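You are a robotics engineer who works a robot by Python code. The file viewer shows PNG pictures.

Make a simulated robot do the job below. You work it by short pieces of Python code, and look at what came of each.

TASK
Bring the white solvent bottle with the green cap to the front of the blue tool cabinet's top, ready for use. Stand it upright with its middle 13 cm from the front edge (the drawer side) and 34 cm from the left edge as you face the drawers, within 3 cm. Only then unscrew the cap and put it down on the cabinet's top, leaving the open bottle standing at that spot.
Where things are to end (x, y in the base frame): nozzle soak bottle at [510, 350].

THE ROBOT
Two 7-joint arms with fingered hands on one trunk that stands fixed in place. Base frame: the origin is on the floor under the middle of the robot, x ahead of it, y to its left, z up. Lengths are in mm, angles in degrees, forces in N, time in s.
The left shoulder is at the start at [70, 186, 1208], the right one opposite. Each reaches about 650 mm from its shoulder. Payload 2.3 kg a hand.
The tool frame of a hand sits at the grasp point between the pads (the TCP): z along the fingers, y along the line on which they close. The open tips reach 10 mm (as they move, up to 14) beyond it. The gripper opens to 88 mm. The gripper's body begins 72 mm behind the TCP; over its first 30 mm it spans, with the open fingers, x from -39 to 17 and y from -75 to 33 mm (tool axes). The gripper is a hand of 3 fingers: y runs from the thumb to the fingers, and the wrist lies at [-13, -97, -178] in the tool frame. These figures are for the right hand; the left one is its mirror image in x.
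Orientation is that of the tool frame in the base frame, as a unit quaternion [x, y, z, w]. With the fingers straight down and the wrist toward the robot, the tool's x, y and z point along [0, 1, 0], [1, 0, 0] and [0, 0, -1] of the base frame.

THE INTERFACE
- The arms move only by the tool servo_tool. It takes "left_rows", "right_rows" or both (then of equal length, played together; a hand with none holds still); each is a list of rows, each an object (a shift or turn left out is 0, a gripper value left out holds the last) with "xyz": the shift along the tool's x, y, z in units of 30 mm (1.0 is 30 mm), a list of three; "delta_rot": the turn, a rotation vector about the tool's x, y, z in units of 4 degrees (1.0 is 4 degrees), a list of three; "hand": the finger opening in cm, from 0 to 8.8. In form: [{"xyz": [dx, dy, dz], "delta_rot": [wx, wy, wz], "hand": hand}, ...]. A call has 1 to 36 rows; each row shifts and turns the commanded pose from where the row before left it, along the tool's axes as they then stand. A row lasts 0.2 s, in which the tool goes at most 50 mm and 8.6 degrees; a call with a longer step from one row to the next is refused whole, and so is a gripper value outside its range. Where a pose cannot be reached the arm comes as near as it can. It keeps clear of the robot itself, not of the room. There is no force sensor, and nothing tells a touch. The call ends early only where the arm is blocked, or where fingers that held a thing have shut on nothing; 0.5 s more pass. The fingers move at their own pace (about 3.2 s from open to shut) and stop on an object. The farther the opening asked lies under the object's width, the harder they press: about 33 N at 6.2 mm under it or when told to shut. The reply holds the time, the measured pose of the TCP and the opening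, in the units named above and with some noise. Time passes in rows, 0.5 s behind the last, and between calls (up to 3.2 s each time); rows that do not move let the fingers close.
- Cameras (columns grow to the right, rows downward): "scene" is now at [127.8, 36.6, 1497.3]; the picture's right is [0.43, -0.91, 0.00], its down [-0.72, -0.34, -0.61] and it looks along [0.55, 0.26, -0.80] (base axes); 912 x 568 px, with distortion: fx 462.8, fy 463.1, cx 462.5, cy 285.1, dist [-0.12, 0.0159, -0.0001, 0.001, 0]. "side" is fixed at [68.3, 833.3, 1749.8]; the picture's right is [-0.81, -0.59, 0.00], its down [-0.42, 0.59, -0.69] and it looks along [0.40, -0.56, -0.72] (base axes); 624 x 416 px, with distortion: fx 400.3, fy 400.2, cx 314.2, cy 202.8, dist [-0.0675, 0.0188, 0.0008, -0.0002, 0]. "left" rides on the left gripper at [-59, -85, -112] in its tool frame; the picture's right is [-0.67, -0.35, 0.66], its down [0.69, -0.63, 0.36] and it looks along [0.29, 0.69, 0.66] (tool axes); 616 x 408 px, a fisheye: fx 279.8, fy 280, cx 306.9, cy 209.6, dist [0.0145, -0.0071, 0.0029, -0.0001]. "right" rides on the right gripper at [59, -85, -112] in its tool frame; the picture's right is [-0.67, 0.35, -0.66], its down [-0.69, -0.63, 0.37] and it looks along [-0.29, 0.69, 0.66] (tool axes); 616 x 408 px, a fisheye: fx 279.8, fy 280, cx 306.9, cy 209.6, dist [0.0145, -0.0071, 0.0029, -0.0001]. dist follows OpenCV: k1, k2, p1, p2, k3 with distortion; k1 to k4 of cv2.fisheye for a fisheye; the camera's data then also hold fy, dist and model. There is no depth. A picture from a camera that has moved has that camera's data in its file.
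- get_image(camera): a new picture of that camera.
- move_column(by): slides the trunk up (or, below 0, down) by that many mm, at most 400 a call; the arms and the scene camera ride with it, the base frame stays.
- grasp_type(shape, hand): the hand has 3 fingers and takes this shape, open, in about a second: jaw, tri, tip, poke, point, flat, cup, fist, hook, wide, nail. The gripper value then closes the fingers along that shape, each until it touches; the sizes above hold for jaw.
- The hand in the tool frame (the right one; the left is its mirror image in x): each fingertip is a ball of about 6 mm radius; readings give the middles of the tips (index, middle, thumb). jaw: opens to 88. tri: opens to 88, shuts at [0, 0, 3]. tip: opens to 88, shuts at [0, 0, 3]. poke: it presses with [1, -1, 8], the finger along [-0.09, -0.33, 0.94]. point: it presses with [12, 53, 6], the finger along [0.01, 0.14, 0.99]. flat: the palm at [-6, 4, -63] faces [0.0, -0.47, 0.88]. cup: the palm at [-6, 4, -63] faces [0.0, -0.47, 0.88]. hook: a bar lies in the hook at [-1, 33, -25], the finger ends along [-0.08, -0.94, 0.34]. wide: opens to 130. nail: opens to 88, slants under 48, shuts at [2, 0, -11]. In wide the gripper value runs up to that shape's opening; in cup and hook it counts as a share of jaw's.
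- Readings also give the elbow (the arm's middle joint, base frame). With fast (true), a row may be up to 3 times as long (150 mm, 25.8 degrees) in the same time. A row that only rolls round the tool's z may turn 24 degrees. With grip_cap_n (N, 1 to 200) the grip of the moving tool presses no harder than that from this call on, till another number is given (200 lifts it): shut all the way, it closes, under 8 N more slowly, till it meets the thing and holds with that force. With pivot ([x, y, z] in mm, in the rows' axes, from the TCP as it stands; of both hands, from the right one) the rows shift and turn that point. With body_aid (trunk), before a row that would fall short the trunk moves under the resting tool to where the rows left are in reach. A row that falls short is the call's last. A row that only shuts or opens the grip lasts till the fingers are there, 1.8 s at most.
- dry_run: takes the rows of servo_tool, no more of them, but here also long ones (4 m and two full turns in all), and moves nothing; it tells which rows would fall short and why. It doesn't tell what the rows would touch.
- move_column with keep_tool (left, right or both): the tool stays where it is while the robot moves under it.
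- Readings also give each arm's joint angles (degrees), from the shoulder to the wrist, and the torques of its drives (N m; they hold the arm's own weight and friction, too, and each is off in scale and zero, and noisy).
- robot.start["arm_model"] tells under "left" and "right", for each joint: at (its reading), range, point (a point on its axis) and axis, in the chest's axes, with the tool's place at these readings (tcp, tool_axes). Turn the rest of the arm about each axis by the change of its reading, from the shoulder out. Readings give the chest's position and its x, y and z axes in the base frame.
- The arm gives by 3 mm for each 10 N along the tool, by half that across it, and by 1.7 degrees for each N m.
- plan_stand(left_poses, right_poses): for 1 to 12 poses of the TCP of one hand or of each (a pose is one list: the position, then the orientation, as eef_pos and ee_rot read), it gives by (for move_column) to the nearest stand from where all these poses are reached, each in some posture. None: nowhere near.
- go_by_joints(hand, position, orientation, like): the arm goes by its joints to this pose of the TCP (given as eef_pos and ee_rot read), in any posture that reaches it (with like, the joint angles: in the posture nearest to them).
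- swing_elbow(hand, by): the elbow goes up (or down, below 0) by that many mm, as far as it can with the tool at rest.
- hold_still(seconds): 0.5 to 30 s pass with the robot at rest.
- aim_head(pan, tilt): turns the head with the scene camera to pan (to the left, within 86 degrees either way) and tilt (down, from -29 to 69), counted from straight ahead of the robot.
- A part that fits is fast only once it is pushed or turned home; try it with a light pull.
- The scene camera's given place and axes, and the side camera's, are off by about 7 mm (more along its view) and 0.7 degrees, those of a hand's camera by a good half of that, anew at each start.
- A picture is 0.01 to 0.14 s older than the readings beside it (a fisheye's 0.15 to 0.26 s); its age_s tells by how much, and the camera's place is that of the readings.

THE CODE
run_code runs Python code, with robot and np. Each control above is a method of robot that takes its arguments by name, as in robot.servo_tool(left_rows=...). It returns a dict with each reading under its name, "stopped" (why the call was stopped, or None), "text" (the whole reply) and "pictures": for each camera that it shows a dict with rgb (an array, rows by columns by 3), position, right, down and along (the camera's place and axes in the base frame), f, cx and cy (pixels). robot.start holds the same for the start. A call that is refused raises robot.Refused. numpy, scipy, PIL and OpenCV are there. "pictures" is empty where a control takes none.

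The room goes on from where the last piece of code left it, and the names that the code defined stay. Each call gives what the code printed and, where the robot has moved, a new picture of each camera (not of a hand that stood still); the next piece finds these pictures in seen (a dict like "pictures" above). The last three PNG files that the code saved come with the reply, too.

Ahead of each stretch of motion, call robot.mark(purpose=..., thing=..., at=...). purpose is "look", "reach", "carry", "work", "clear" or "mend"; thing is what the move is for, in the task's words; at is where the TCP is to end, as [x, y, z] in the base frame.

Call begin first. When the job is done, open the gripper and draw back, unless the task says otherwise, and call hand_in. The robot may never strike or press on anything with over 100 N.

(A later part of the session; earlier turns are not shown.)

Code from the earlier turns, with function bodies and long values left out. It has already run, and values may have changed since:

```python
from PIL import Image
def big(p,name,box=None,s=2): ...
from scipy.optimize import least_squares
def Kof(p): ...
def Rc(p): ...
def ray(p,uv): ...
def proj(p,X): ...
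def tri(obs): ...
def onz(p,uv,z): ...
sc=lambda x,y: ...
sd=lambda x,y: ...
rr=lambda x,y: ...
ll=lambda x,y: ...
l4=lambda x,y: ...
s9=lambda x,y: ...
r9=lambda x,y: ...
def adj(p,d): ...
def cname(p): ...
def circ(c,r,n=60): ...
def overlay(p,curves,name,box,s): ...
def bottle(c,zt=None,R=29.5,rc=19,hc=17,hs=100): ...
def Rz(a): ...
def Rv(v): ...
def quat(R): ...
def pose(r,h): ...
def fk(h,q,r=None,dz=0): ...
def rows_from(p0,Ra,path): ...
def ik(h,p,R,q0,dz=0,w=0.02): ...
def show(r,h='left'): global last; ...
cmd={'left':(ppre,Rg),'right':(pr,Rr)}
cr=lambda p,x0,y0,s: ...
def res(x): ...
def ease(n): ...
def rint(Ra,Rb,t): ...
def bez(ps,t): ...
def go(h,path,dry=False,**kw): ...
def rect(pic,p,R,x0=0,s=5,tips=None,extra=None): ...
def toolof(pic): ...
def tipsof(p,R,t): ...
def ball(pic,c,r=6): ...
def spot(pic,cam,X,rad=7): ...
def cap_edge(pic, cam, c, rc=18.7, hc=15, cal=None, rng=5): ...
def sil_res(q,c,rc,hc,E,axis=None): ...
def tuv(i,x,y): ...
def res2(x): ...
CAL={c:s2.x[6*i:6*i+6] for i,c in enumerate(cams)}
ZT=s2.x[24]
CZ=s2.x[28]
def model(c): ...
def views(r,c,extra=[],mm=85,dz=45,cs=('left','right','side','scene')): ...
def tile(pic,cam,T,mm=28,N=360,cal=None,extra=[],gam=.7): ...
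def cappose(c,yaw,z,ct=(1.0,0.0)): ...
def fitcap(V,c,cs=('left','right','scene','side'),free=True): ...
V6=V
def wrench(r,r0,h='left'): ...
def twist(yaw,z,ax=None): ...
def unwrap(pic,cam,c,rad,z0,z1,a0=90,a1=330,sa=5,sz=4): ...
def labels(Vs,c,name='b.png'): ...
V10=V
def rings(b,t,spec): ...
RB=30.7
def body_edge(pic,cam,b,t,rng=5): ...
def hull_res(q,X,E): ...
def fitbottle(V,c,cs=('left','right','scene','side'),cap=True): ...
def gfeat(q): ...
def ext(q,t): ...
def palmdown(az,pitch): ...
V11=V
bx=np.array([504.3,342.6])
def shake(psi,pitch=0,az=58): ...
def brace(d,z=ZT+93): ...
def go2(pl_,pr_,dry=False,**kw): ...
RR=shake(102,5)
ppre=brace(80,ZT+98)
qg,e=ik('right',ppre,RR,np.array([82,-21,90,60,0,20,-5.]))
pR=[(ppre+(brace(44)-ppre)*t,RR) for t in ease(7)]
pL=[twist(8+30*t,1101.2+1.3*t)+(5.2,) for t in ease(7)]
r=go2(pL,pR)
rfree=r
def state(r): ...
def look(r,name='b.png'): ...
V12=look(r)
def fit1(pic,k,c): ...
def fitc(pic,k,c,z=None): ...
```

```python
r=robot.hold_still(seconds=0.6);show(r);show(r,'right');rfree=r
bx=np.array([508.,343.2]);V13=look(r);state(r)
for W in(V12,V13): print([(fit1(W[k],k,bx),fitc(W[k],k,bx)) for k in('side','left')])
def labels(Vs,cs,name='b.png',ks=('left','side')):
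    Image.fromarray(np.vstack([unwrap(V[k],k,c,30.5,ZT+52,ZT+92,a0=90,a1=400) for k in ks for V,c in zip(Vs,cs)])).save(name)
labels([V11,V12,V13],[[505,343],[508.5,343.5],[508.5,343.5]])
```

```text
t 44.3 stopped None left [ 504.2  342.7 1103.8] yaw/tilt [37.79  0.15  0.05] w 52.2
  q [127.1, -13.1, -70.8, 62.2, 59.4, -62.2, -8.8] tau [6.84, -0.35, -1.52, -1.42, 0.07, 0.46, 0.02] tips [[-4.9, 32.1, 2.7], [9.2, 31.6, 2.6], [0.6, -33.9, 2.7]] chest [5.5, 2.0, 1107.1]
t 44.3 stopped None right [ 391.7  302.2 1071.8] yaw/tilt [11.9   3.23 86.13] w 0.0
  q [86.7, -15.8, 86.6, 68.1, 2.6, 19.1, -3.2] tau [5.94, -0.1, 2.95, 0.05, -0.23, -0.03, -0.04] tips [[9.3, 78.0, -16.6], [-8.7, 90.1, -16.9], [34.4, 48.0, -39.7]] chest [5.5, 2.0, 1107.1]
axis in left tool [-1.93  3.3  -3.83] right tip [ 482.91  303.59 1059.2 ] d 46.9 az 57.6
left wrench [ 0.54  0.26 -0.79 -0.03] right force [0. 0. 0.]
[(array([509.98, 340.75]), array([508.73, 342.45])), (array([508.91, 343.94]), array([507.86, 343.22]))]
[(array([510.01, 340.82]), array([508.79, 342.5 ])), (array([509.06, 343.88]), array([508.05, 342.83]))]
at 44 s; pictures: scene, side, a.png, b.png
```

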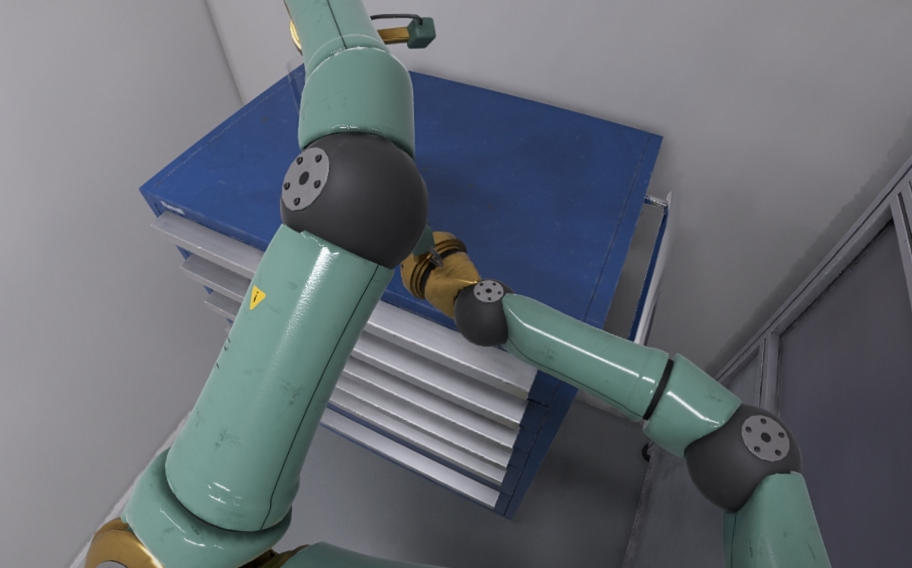

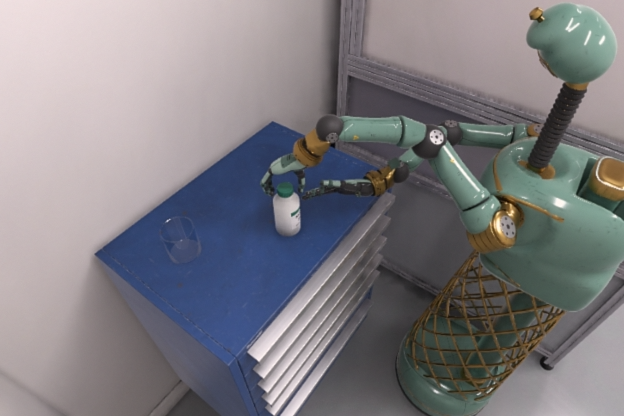

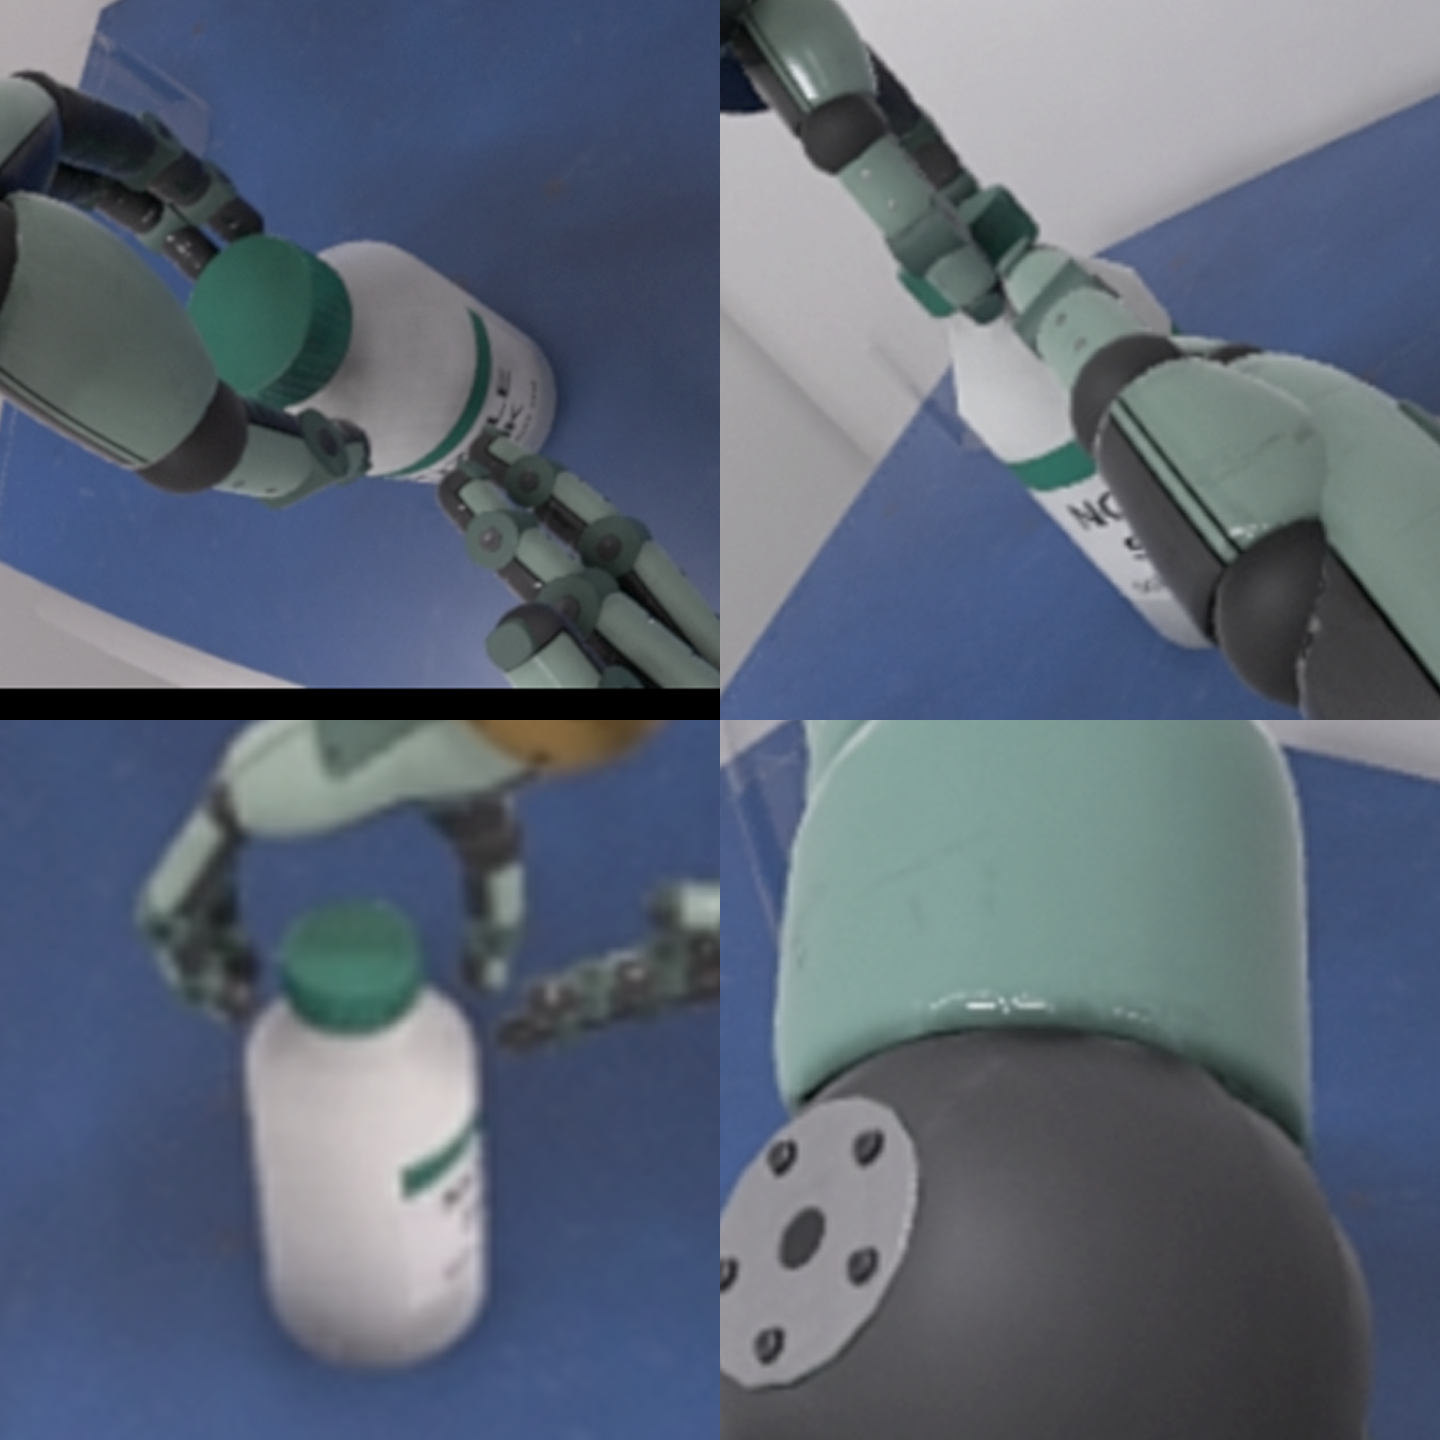

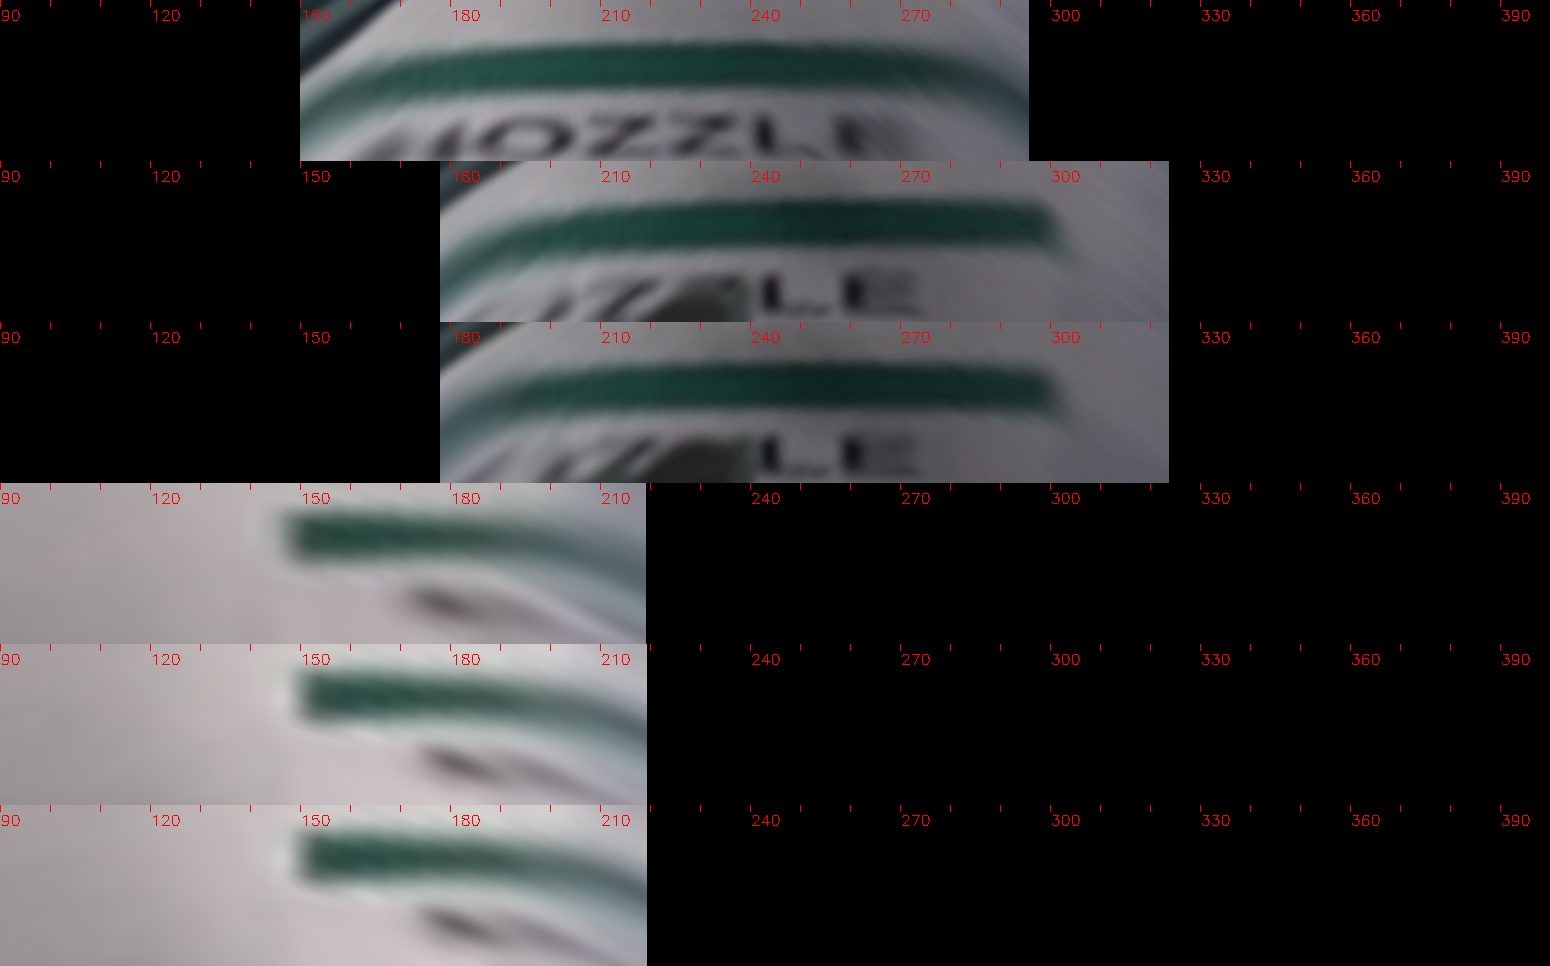

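```python
axis_cmd=np.r_[bx+[0.6,-0.2],0];nd=np.array([np.cos(np.radians(59)),np.sin(np.radians(59)),0])
robot.mark(purpose='reach',thing='green cap',at=[508,343,1103])
r=go2([twist(38,1101.8),twist(38,1101.8)+(4.7,)],[(brace(44),RR),(brace(42.5),RR)])
r=go('left',[twist(38,1101.8)+(0.0,)],grip_cap_n=16);state(r)
robot.mark(purpose='work',thing='white solvent bottle (to brace it)',at=[float(v) for v in brace(37)])
r=go2([twist(38,z) for z in(1099.5,1097.5,1096,1096,1096,1096)],[(brace(d),RR) for d in(41.5,40,38,36,34,33)]);state(r)
V14=look(r);print(fitbottle(V14,bx,cs=('left','side')))
```

```text
t 45.1 stopped None left [ 509.9  341.8 1102. ] yaw/tilt [37.79  0.15  0.05] w 42.6
  q [126.4, -12.4, -70.8, 60.4, 59.2, -62.4, -7.7] tau [6.97, -0.79, -1.5, -1.57, 0.04, 0.45, 0.04] tips [[-5.2, 26.7, 4.0], [8.6, 29.5, 3.5], [0.5, -25.7, 3.3]] chest [5.4, 2.0, 1107.1]
  cmd [ 509.22  342.21 1101.8 ] elbow [258.0, 159.5, 1236.1]
t 45.1 stopped None right [ 394.2  305.2 1073.5] yaw/tilt [11.9   3.23 86.13] w 0.0
  q [86.8, -16.6, 86.5, 66.1, 2.7, 17.8, -3.1] tau [5.57, 0.01, 2.91, 0.12, -0.22, -0.02, -0.06] tips [[9.3, 78.0, -16.6], [-8.7, 90.1, -16.9], [34.4, 48.0, -39.7]] chest [5.4, 2.0, 1107.1]
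  cmd [ 395.68  304.91 1072.16] elbow [280.4, -97.7, 1092.3]
["left joints allow a turn about the tool's z of: [60.0, -30.0]", "right joints allow a turn about the tool's z of: [20.0, -20.0]"]
t 46.4 stopped None left [ 510.2  342.  1101.6] yaw/tilt [37.79  0.15  0.05] w 30.5
  q [126.4, -12.4, -70.8, 60.4, 59.2, -62.3, -7.8] tau [7.33, -1.05, -1.65, -1.49, 0.09, 0.58, 0.03] tips [[-5.8, 19.9, 3.6], [10.2, 21.6, 2.9], [-0.6, -21.4, 1.8]] chest [5.7, 2.2, 1107.1]
  cmd [ 509.22  342.21 1101.8 ]
["left joints allow a turn about the tool's z of: [60.0, -30.0]"]
axis in left tool [ 2.3  -1.02 -6.01] right tip [ 485.81  306.59 1060.7 ] d 42.8 az 58.8
left wrench [ 0.67  0.26  0.1  -0.03] right force [ 0.18  0.76 -0.08]
t 48.1 stopped None left [ 508.2  342.  1099.5] yaw/tilt [37.79 -0.15 -0.05] w 29.4
  q [126.0, -12.2, -70.5, 60.5, 59.4, -61.6, -8.0] tau [2.88, 0.39, -0.21, -0.39, -0.11, -1.08, -0.03] tips [[-5.8, 19.9, 3.6], [10.2, 21.6, 2.9], [-0.6, -21.4, 1.8]] chest [4.6, 0.7, 1107.2]
  cmd [ 509.22  342.21 1096.  ] elbow [257.0, 160.3, 1236.2]
t 48.1 stopped None right [ 400.   311.6 1072.3] yaw/tilt [11.49  3.16 86.05] w 0.0
  q [86.8, -20.2, 86.1, 59.4, 3.1, 15.1, -3.0] tau [6.29, -0.75, 2.65, 0.11, -0.15, -0.05, -0.05] tips [[9.3, 78.0, -16.6], [-9.0, 88.3, -15.7], [34.4, 48.0, -39.7]] chest [4.6, 0.7, 1107.2]
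  cmd [ 400.57  313.06 1072.16] elbow [275.1, -86.4, 1093.3]
["left joints allow a turn about the tool's z of: [60.0, -40.0]", "right joints allow a turn about the tool's z of: [10.0, -10.0]"]
axis in left tool [ 1.06  0.6  -8.11] right tip [ 489.21  313.13 1059.54] d 35.5 az 58.0
left wrench [-3.33 -2.94 -6.85  0.01] right force [ 0.91  3.38 -0.72]
[508.61 344.77 508.24 343.38   0.17]
at 48 s; pictures: scene, right, left, side, a.png
```

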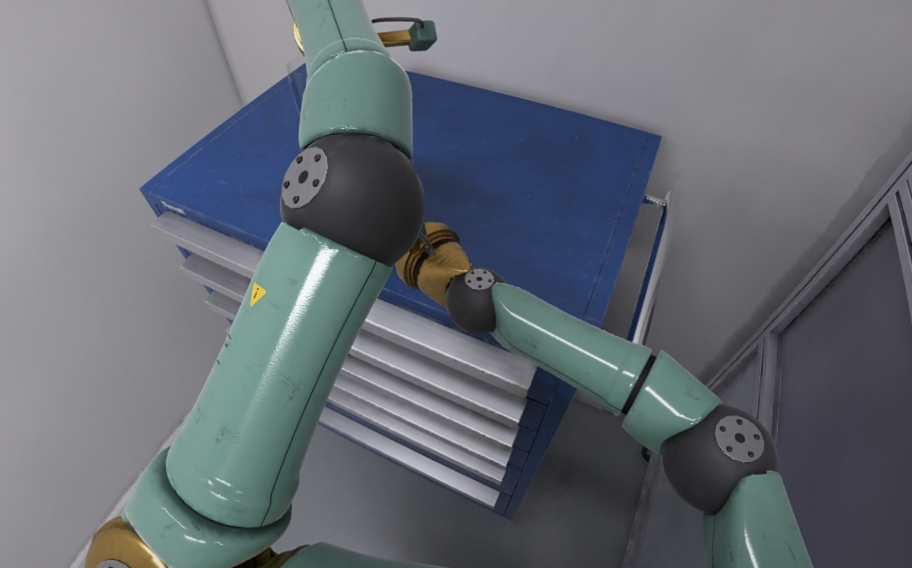

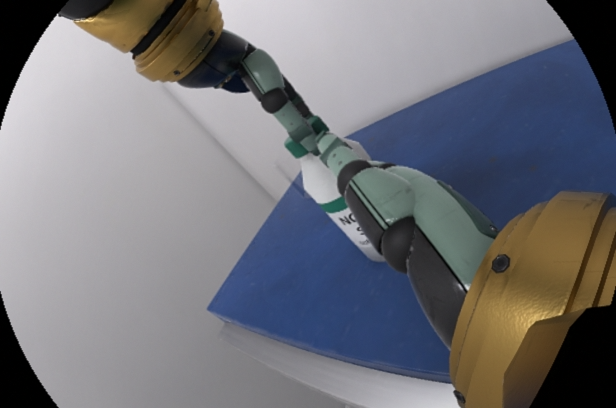

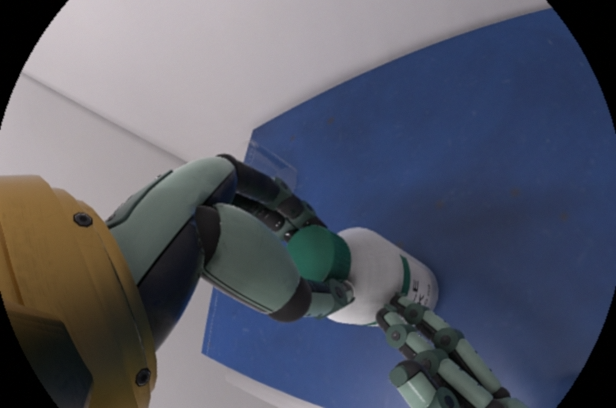

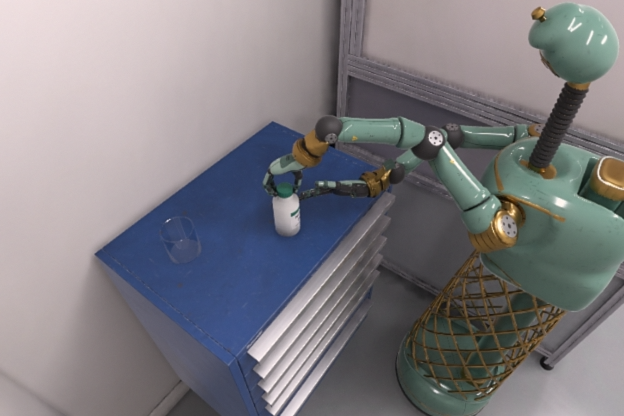

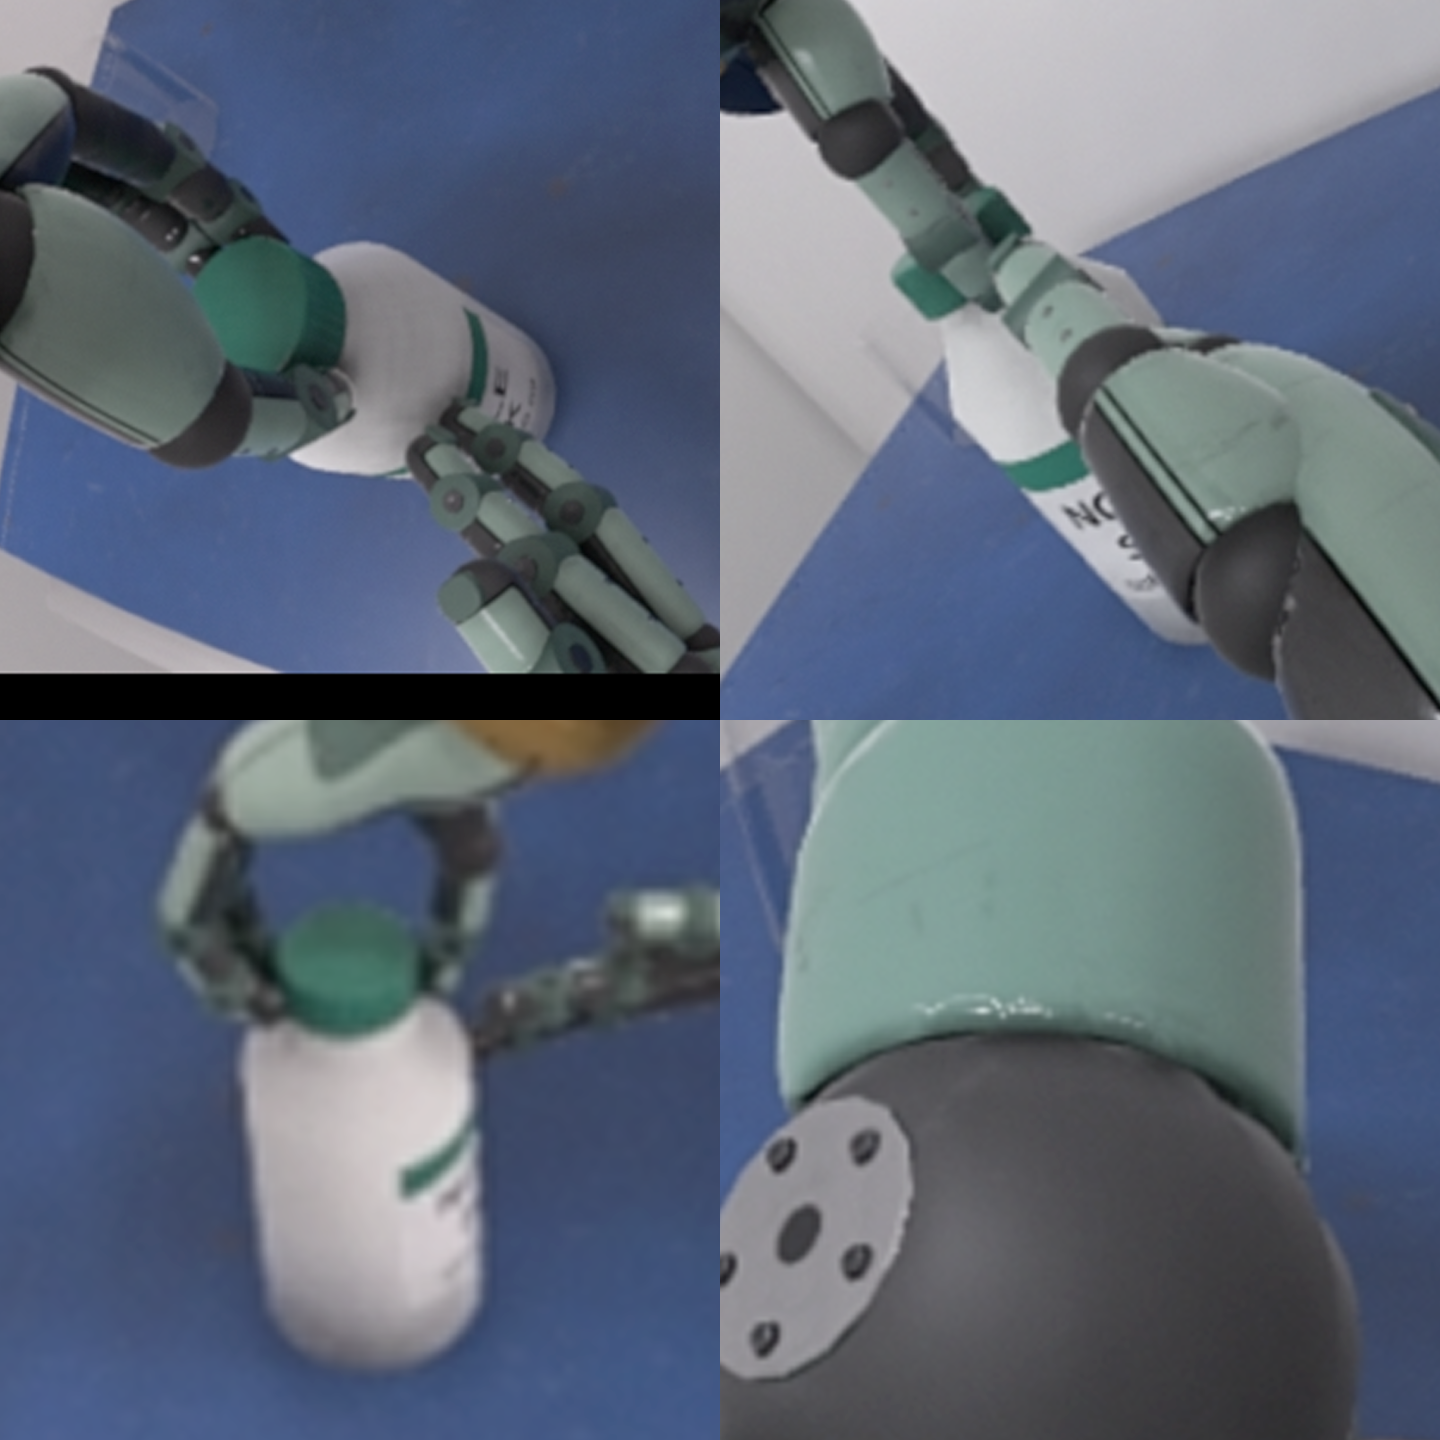

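```python
ax0=axis_cmd.copy();axis_cmd=ax0-nd*3
robot.mark(purpose='work',thing='green cap',at=[507,342,1100])
r=go2([twist(38,1095.5,ax0-nd*1.5),twist(38,1095)],[(brace(d),RR) for d in(31.8,30.5)]);state(r)
r=go('left',[twist(y,1095) for y in(40,44,49,54,58,60)]);show(r,'right');state(r)
V15=look(r);f15=fitbottle(V15,bx,cs=('left','side'));print(f15)
labels([V14,V15],[[508.4,344],(f15[:2]+f15[2:4])/2])
```

```text
t 49.0 stopped None left [ 506.7  341.  1100.5] yaw/tilt [37.9  -0.46 -0.16] w 29.6
  q [126.2, -12.8, -70.4, 61.7, 59.5, -61.0, -8.3] tau [2.58, -2.01, 0.62, -0.02, 0.04, -2.56, -0.04] tips [[-5.7, 21.9, 3.2], [9.6, 23.3, 3.9], [-0.4, -20.3, 2.6]] chest [4.1, 1.1, 1107.2]
  cmd [ 507.67  339.64 1095.  ] elbow [255.3, 156.9, 1235.6]
t 49.0 stopped None right [ 400.6  314.8 1073.2] yaw/tilt [10.97  3.64 86.26] w 0.0
  q [87.1, -20.8, 85.9, 58.5, 3.8, 15.3, -2.8] tau [6.33, -0.57, 2.85, -1.12, -0.28, 0.03, -0.09] tips [[9.3, 78.0, -16.6], [-9.2, 89.2, -17.4], [34.4, 48.0, -39.7]] chest [4.1, 1.1, 1107.2]
  cmd [ 401.86  315.2  1072.16] elbow [274.9, -85.2, 1098.1]
["left joints allow a turn about the tool's z of: [60.0, -40.0]", "right joints allow a turn about the tool's z of: [10.0, -10.0]"]
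axis in left tool [ 0.92  2.43 -7.1 ] right tip [ 490.91  314.   1059.51] d 33.8 az 59.7
left wrench [-8.89 -9.31 -6.31  0.02] right force [ 2.89  5.89 -0.42]
t 50.6 stopped None left [ 507.1  340.9 1099.1] yaw/tilt [59.98 -0.36 -0.02] w 29.3
  q [119.4, -13.5, -78.7, 51.0, 51.1, -69.9, 22.8] tau [1.9, -1.34, 1.06, -0.78, 0.85, -1.86, 0.09] tips [[-5.8, 21.0, 2.8], [9.6, 23.3, 3.9], [2.3, -21.0, 2.3]] chest [2.8, 1.2, 1105.7]
  cmd [ 507.92  339.93 1095.  ]
["left joints allow a turn about the tool's z of: [80.0, -20.0]"]
t 50.6 stopped None right [ 402.8  314.2 1073. ] yaw/tilt [10.91  3.59 86.19] w 0.0
  q [87.1, -20.8, 85.8, 58.0, 3.8, 15.0, -2.8] tau [6.28, -2.43, 2.87, 0.67, -0.27, -0.76, -0.11] tips [[9.9, 77.8, -16.7], [-8.8, 91.7, -18.6], [34.4, 48.0, -39.7]] chest [2.8, 1.2, 1105.7]
axis in left tool [ 0.37  2.5  -8.5 ] right tip [ 495.83  312.64 1059.73] d 32.9 az 68.3
left wrench [-3.56 -8.14 -8.97  0.2 ] right force [-1.73  4.44 -0.13]
[505.66 344.88 505.91 343.89   0.43]
at 51 s; pictures: scene, left, side, a.png, b.png
```

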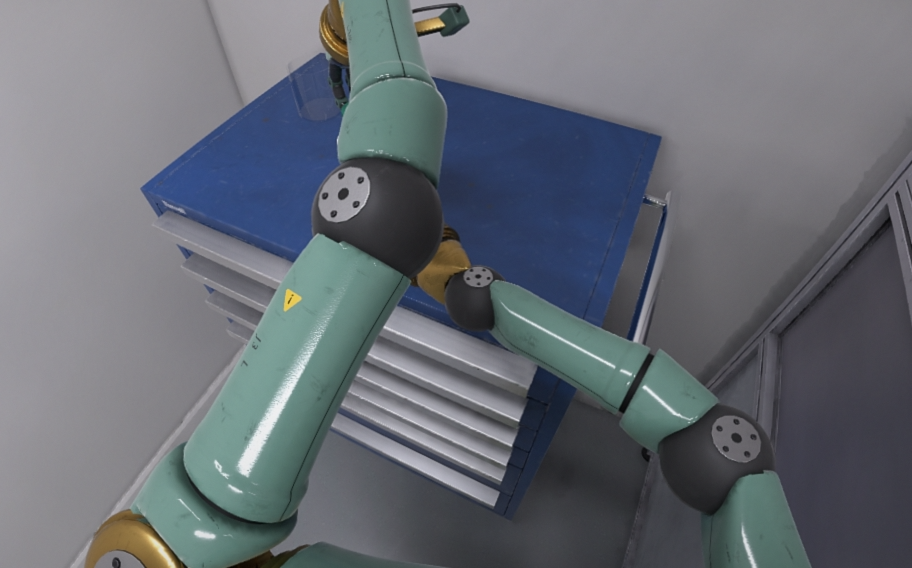

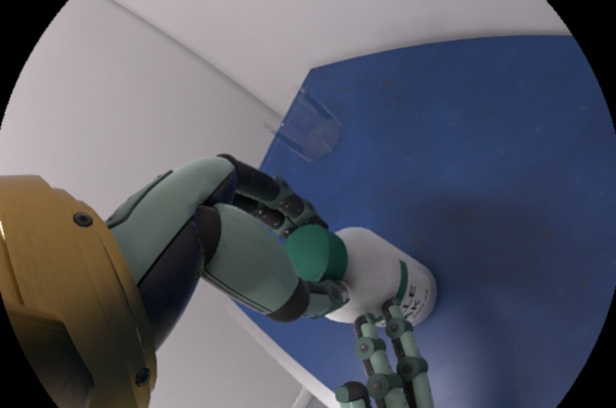

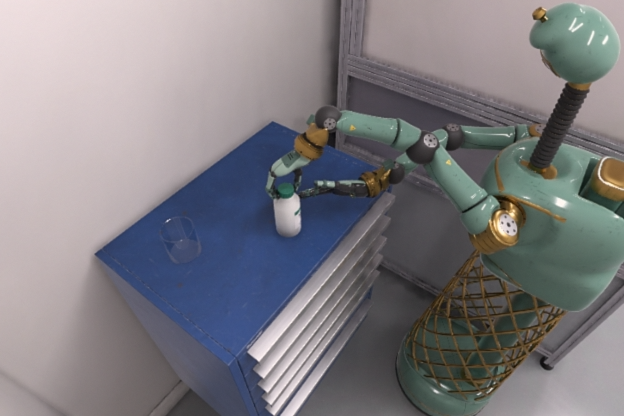

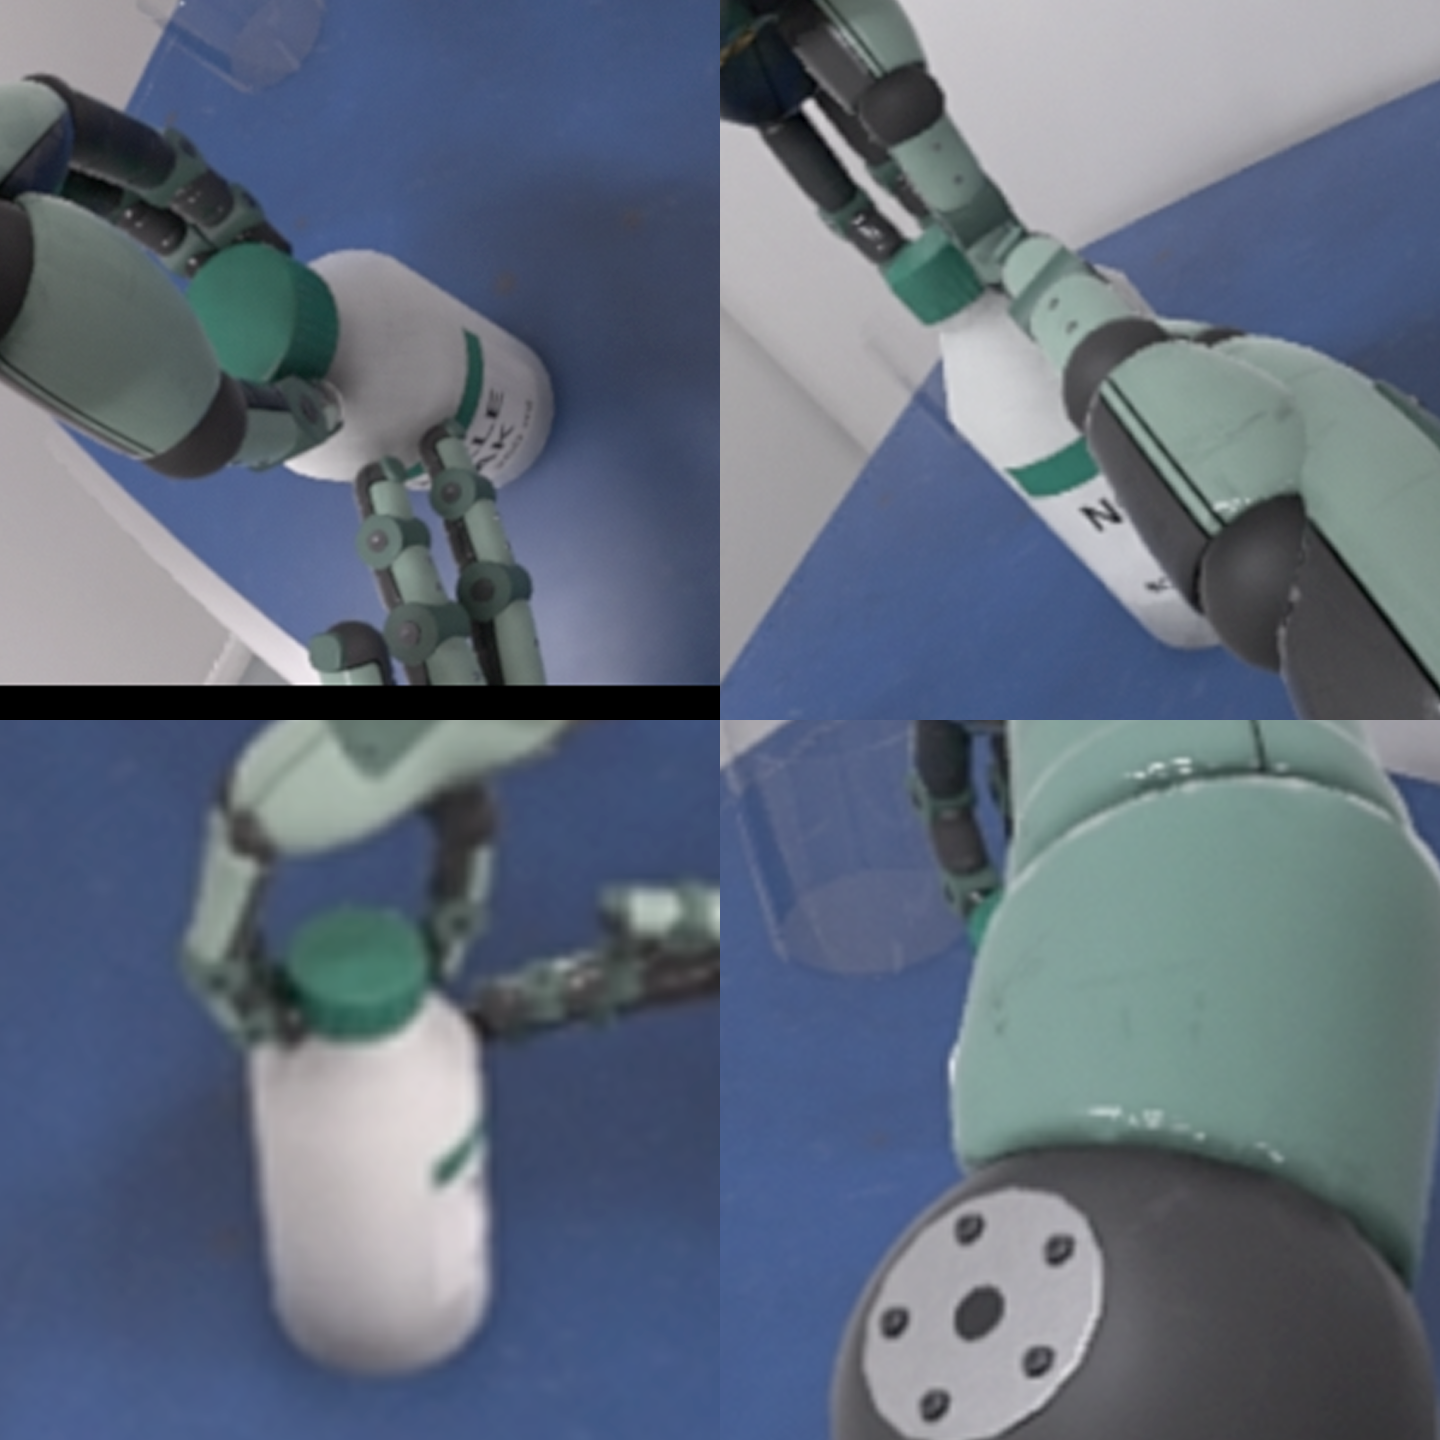

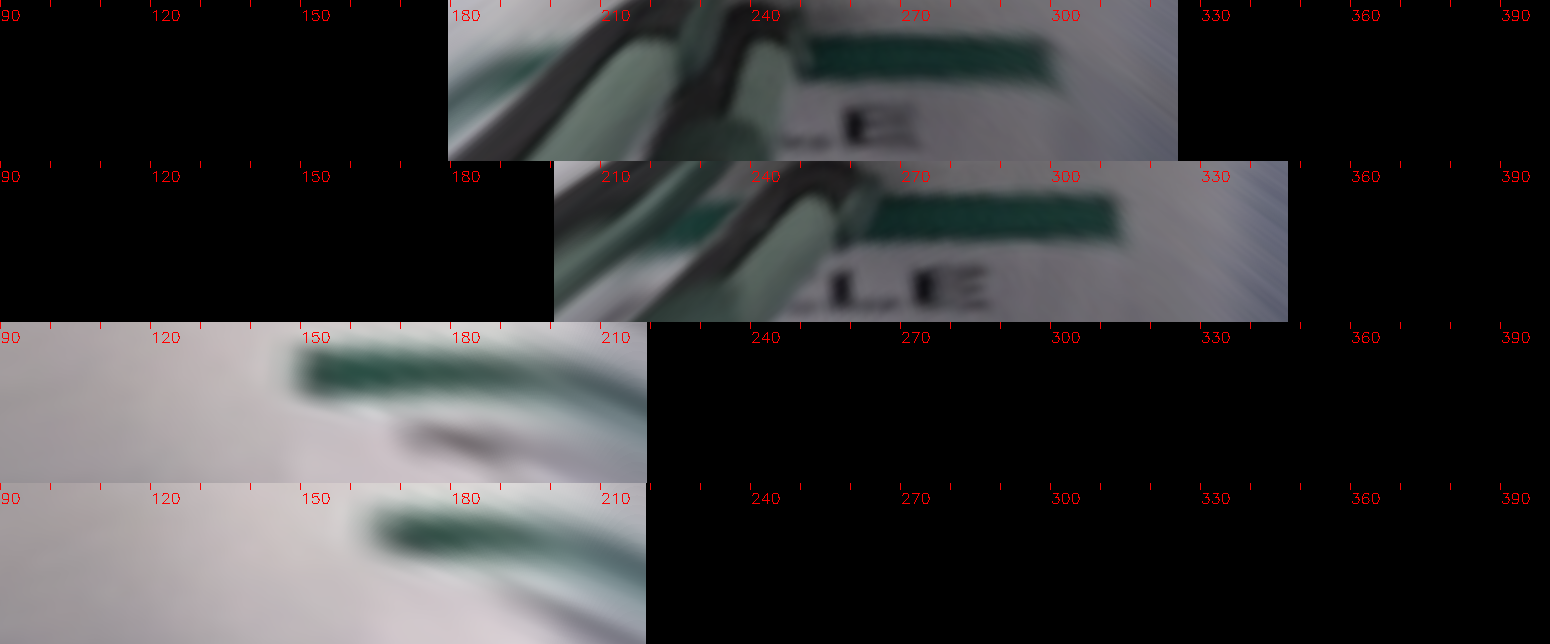

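```python
td=np.array([-nd[1],nd[0],0]);ax1=axis_cmd.copy();axis_cmd=ax1-nd*2-td*1
ts=ease(6)
pL=[twist(60+14*t,1095,ax1+(axis_cmd-ax1)*min(1,2*t)) for t in ts];pR=[(brace(30.5-.5*t)+td*6*t,RR) for t in ts]
go2(pL,pR,dry=True)
r=go2(pL,pR);state(r)
V16=look(r);f16=fitbottle(V16,f15[2:4],cs=('left','side'));print(f16)
labels([V15,V16],[(f15[:2]+f15[2:4])/2,(f16[:2]+f16[2:4])/2])
```

```text
every row is in reach
left fingertips at the last pose, as now bent (base frame): [[519.0, 357.0, 1092.0], [505.0, 363.0, 1091.0], [500.0, 319.0, 1093.0]]
right fingertips at the last pose, as now bent (base frame): [[477.0, 319.0, 1079.0], [491.0, 318.0, 1059.0], [454.0, 292.0, 1106.0]]
t 52.4 stopped None left [ 506.1  340.2 1100.3] yaw/tilt [73.68 -0.39 -0.29] w 29.2
  q [115.9, -9.0, -82.7, 36.4, 46.4, -80.9, 42.7] tau [3.39, -3.26, 1.27, -1.53, 1.61, -0.87, 0.15] tips [[-5.2, 20.9, 4.5], [9.6, 23.3, 3.9], [-0.4, -20.7, 2.3]] chest [4.2, 0.5, 1107.0]
  cmd [ 507.84  337.92 1095.  ] elbow [277.2, 172.7, 1204.0]
t 52.4 stopped None right [ 401.9  315.  1072.9] yaw/tilt [10.1   3.46 86.05] w 0.0
  q [87.0, -21.5, 85.9, 58.3, 3.6, 16.8, -2.8] tau [5.34, -5.12, 3.06, 3.24, -0.35, -1.95, -0.15] tips [[9.9, 77.8, -16.7], [-9.5, 93.3, -22.2], [34.4, 48.0, -39.7]] chest [4.2, 0.5, 1107.0]
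  cmd [ 396.98  318.72 1072.16] elbow [275.2, -80.7, 1092.4]
["left joints allow a turn about the tool's z of: [100.0, 0.0]", "right joints allow a turn about the tool's z of: [10.0, -10.0]"]
axis in left tool [-1.02  3.46 -7.29] right tip [ 497.11  308.8  1059.34] d 36.1 az 72.4
left wrench [ 0.87 -8.56 -7.82  0.17] right force [-8.62  2.37  0.35]
[503.84 344.71 505.07 342.58   0.93]
at 52 s; pictures: scene, left, side, a.png, b.png
```

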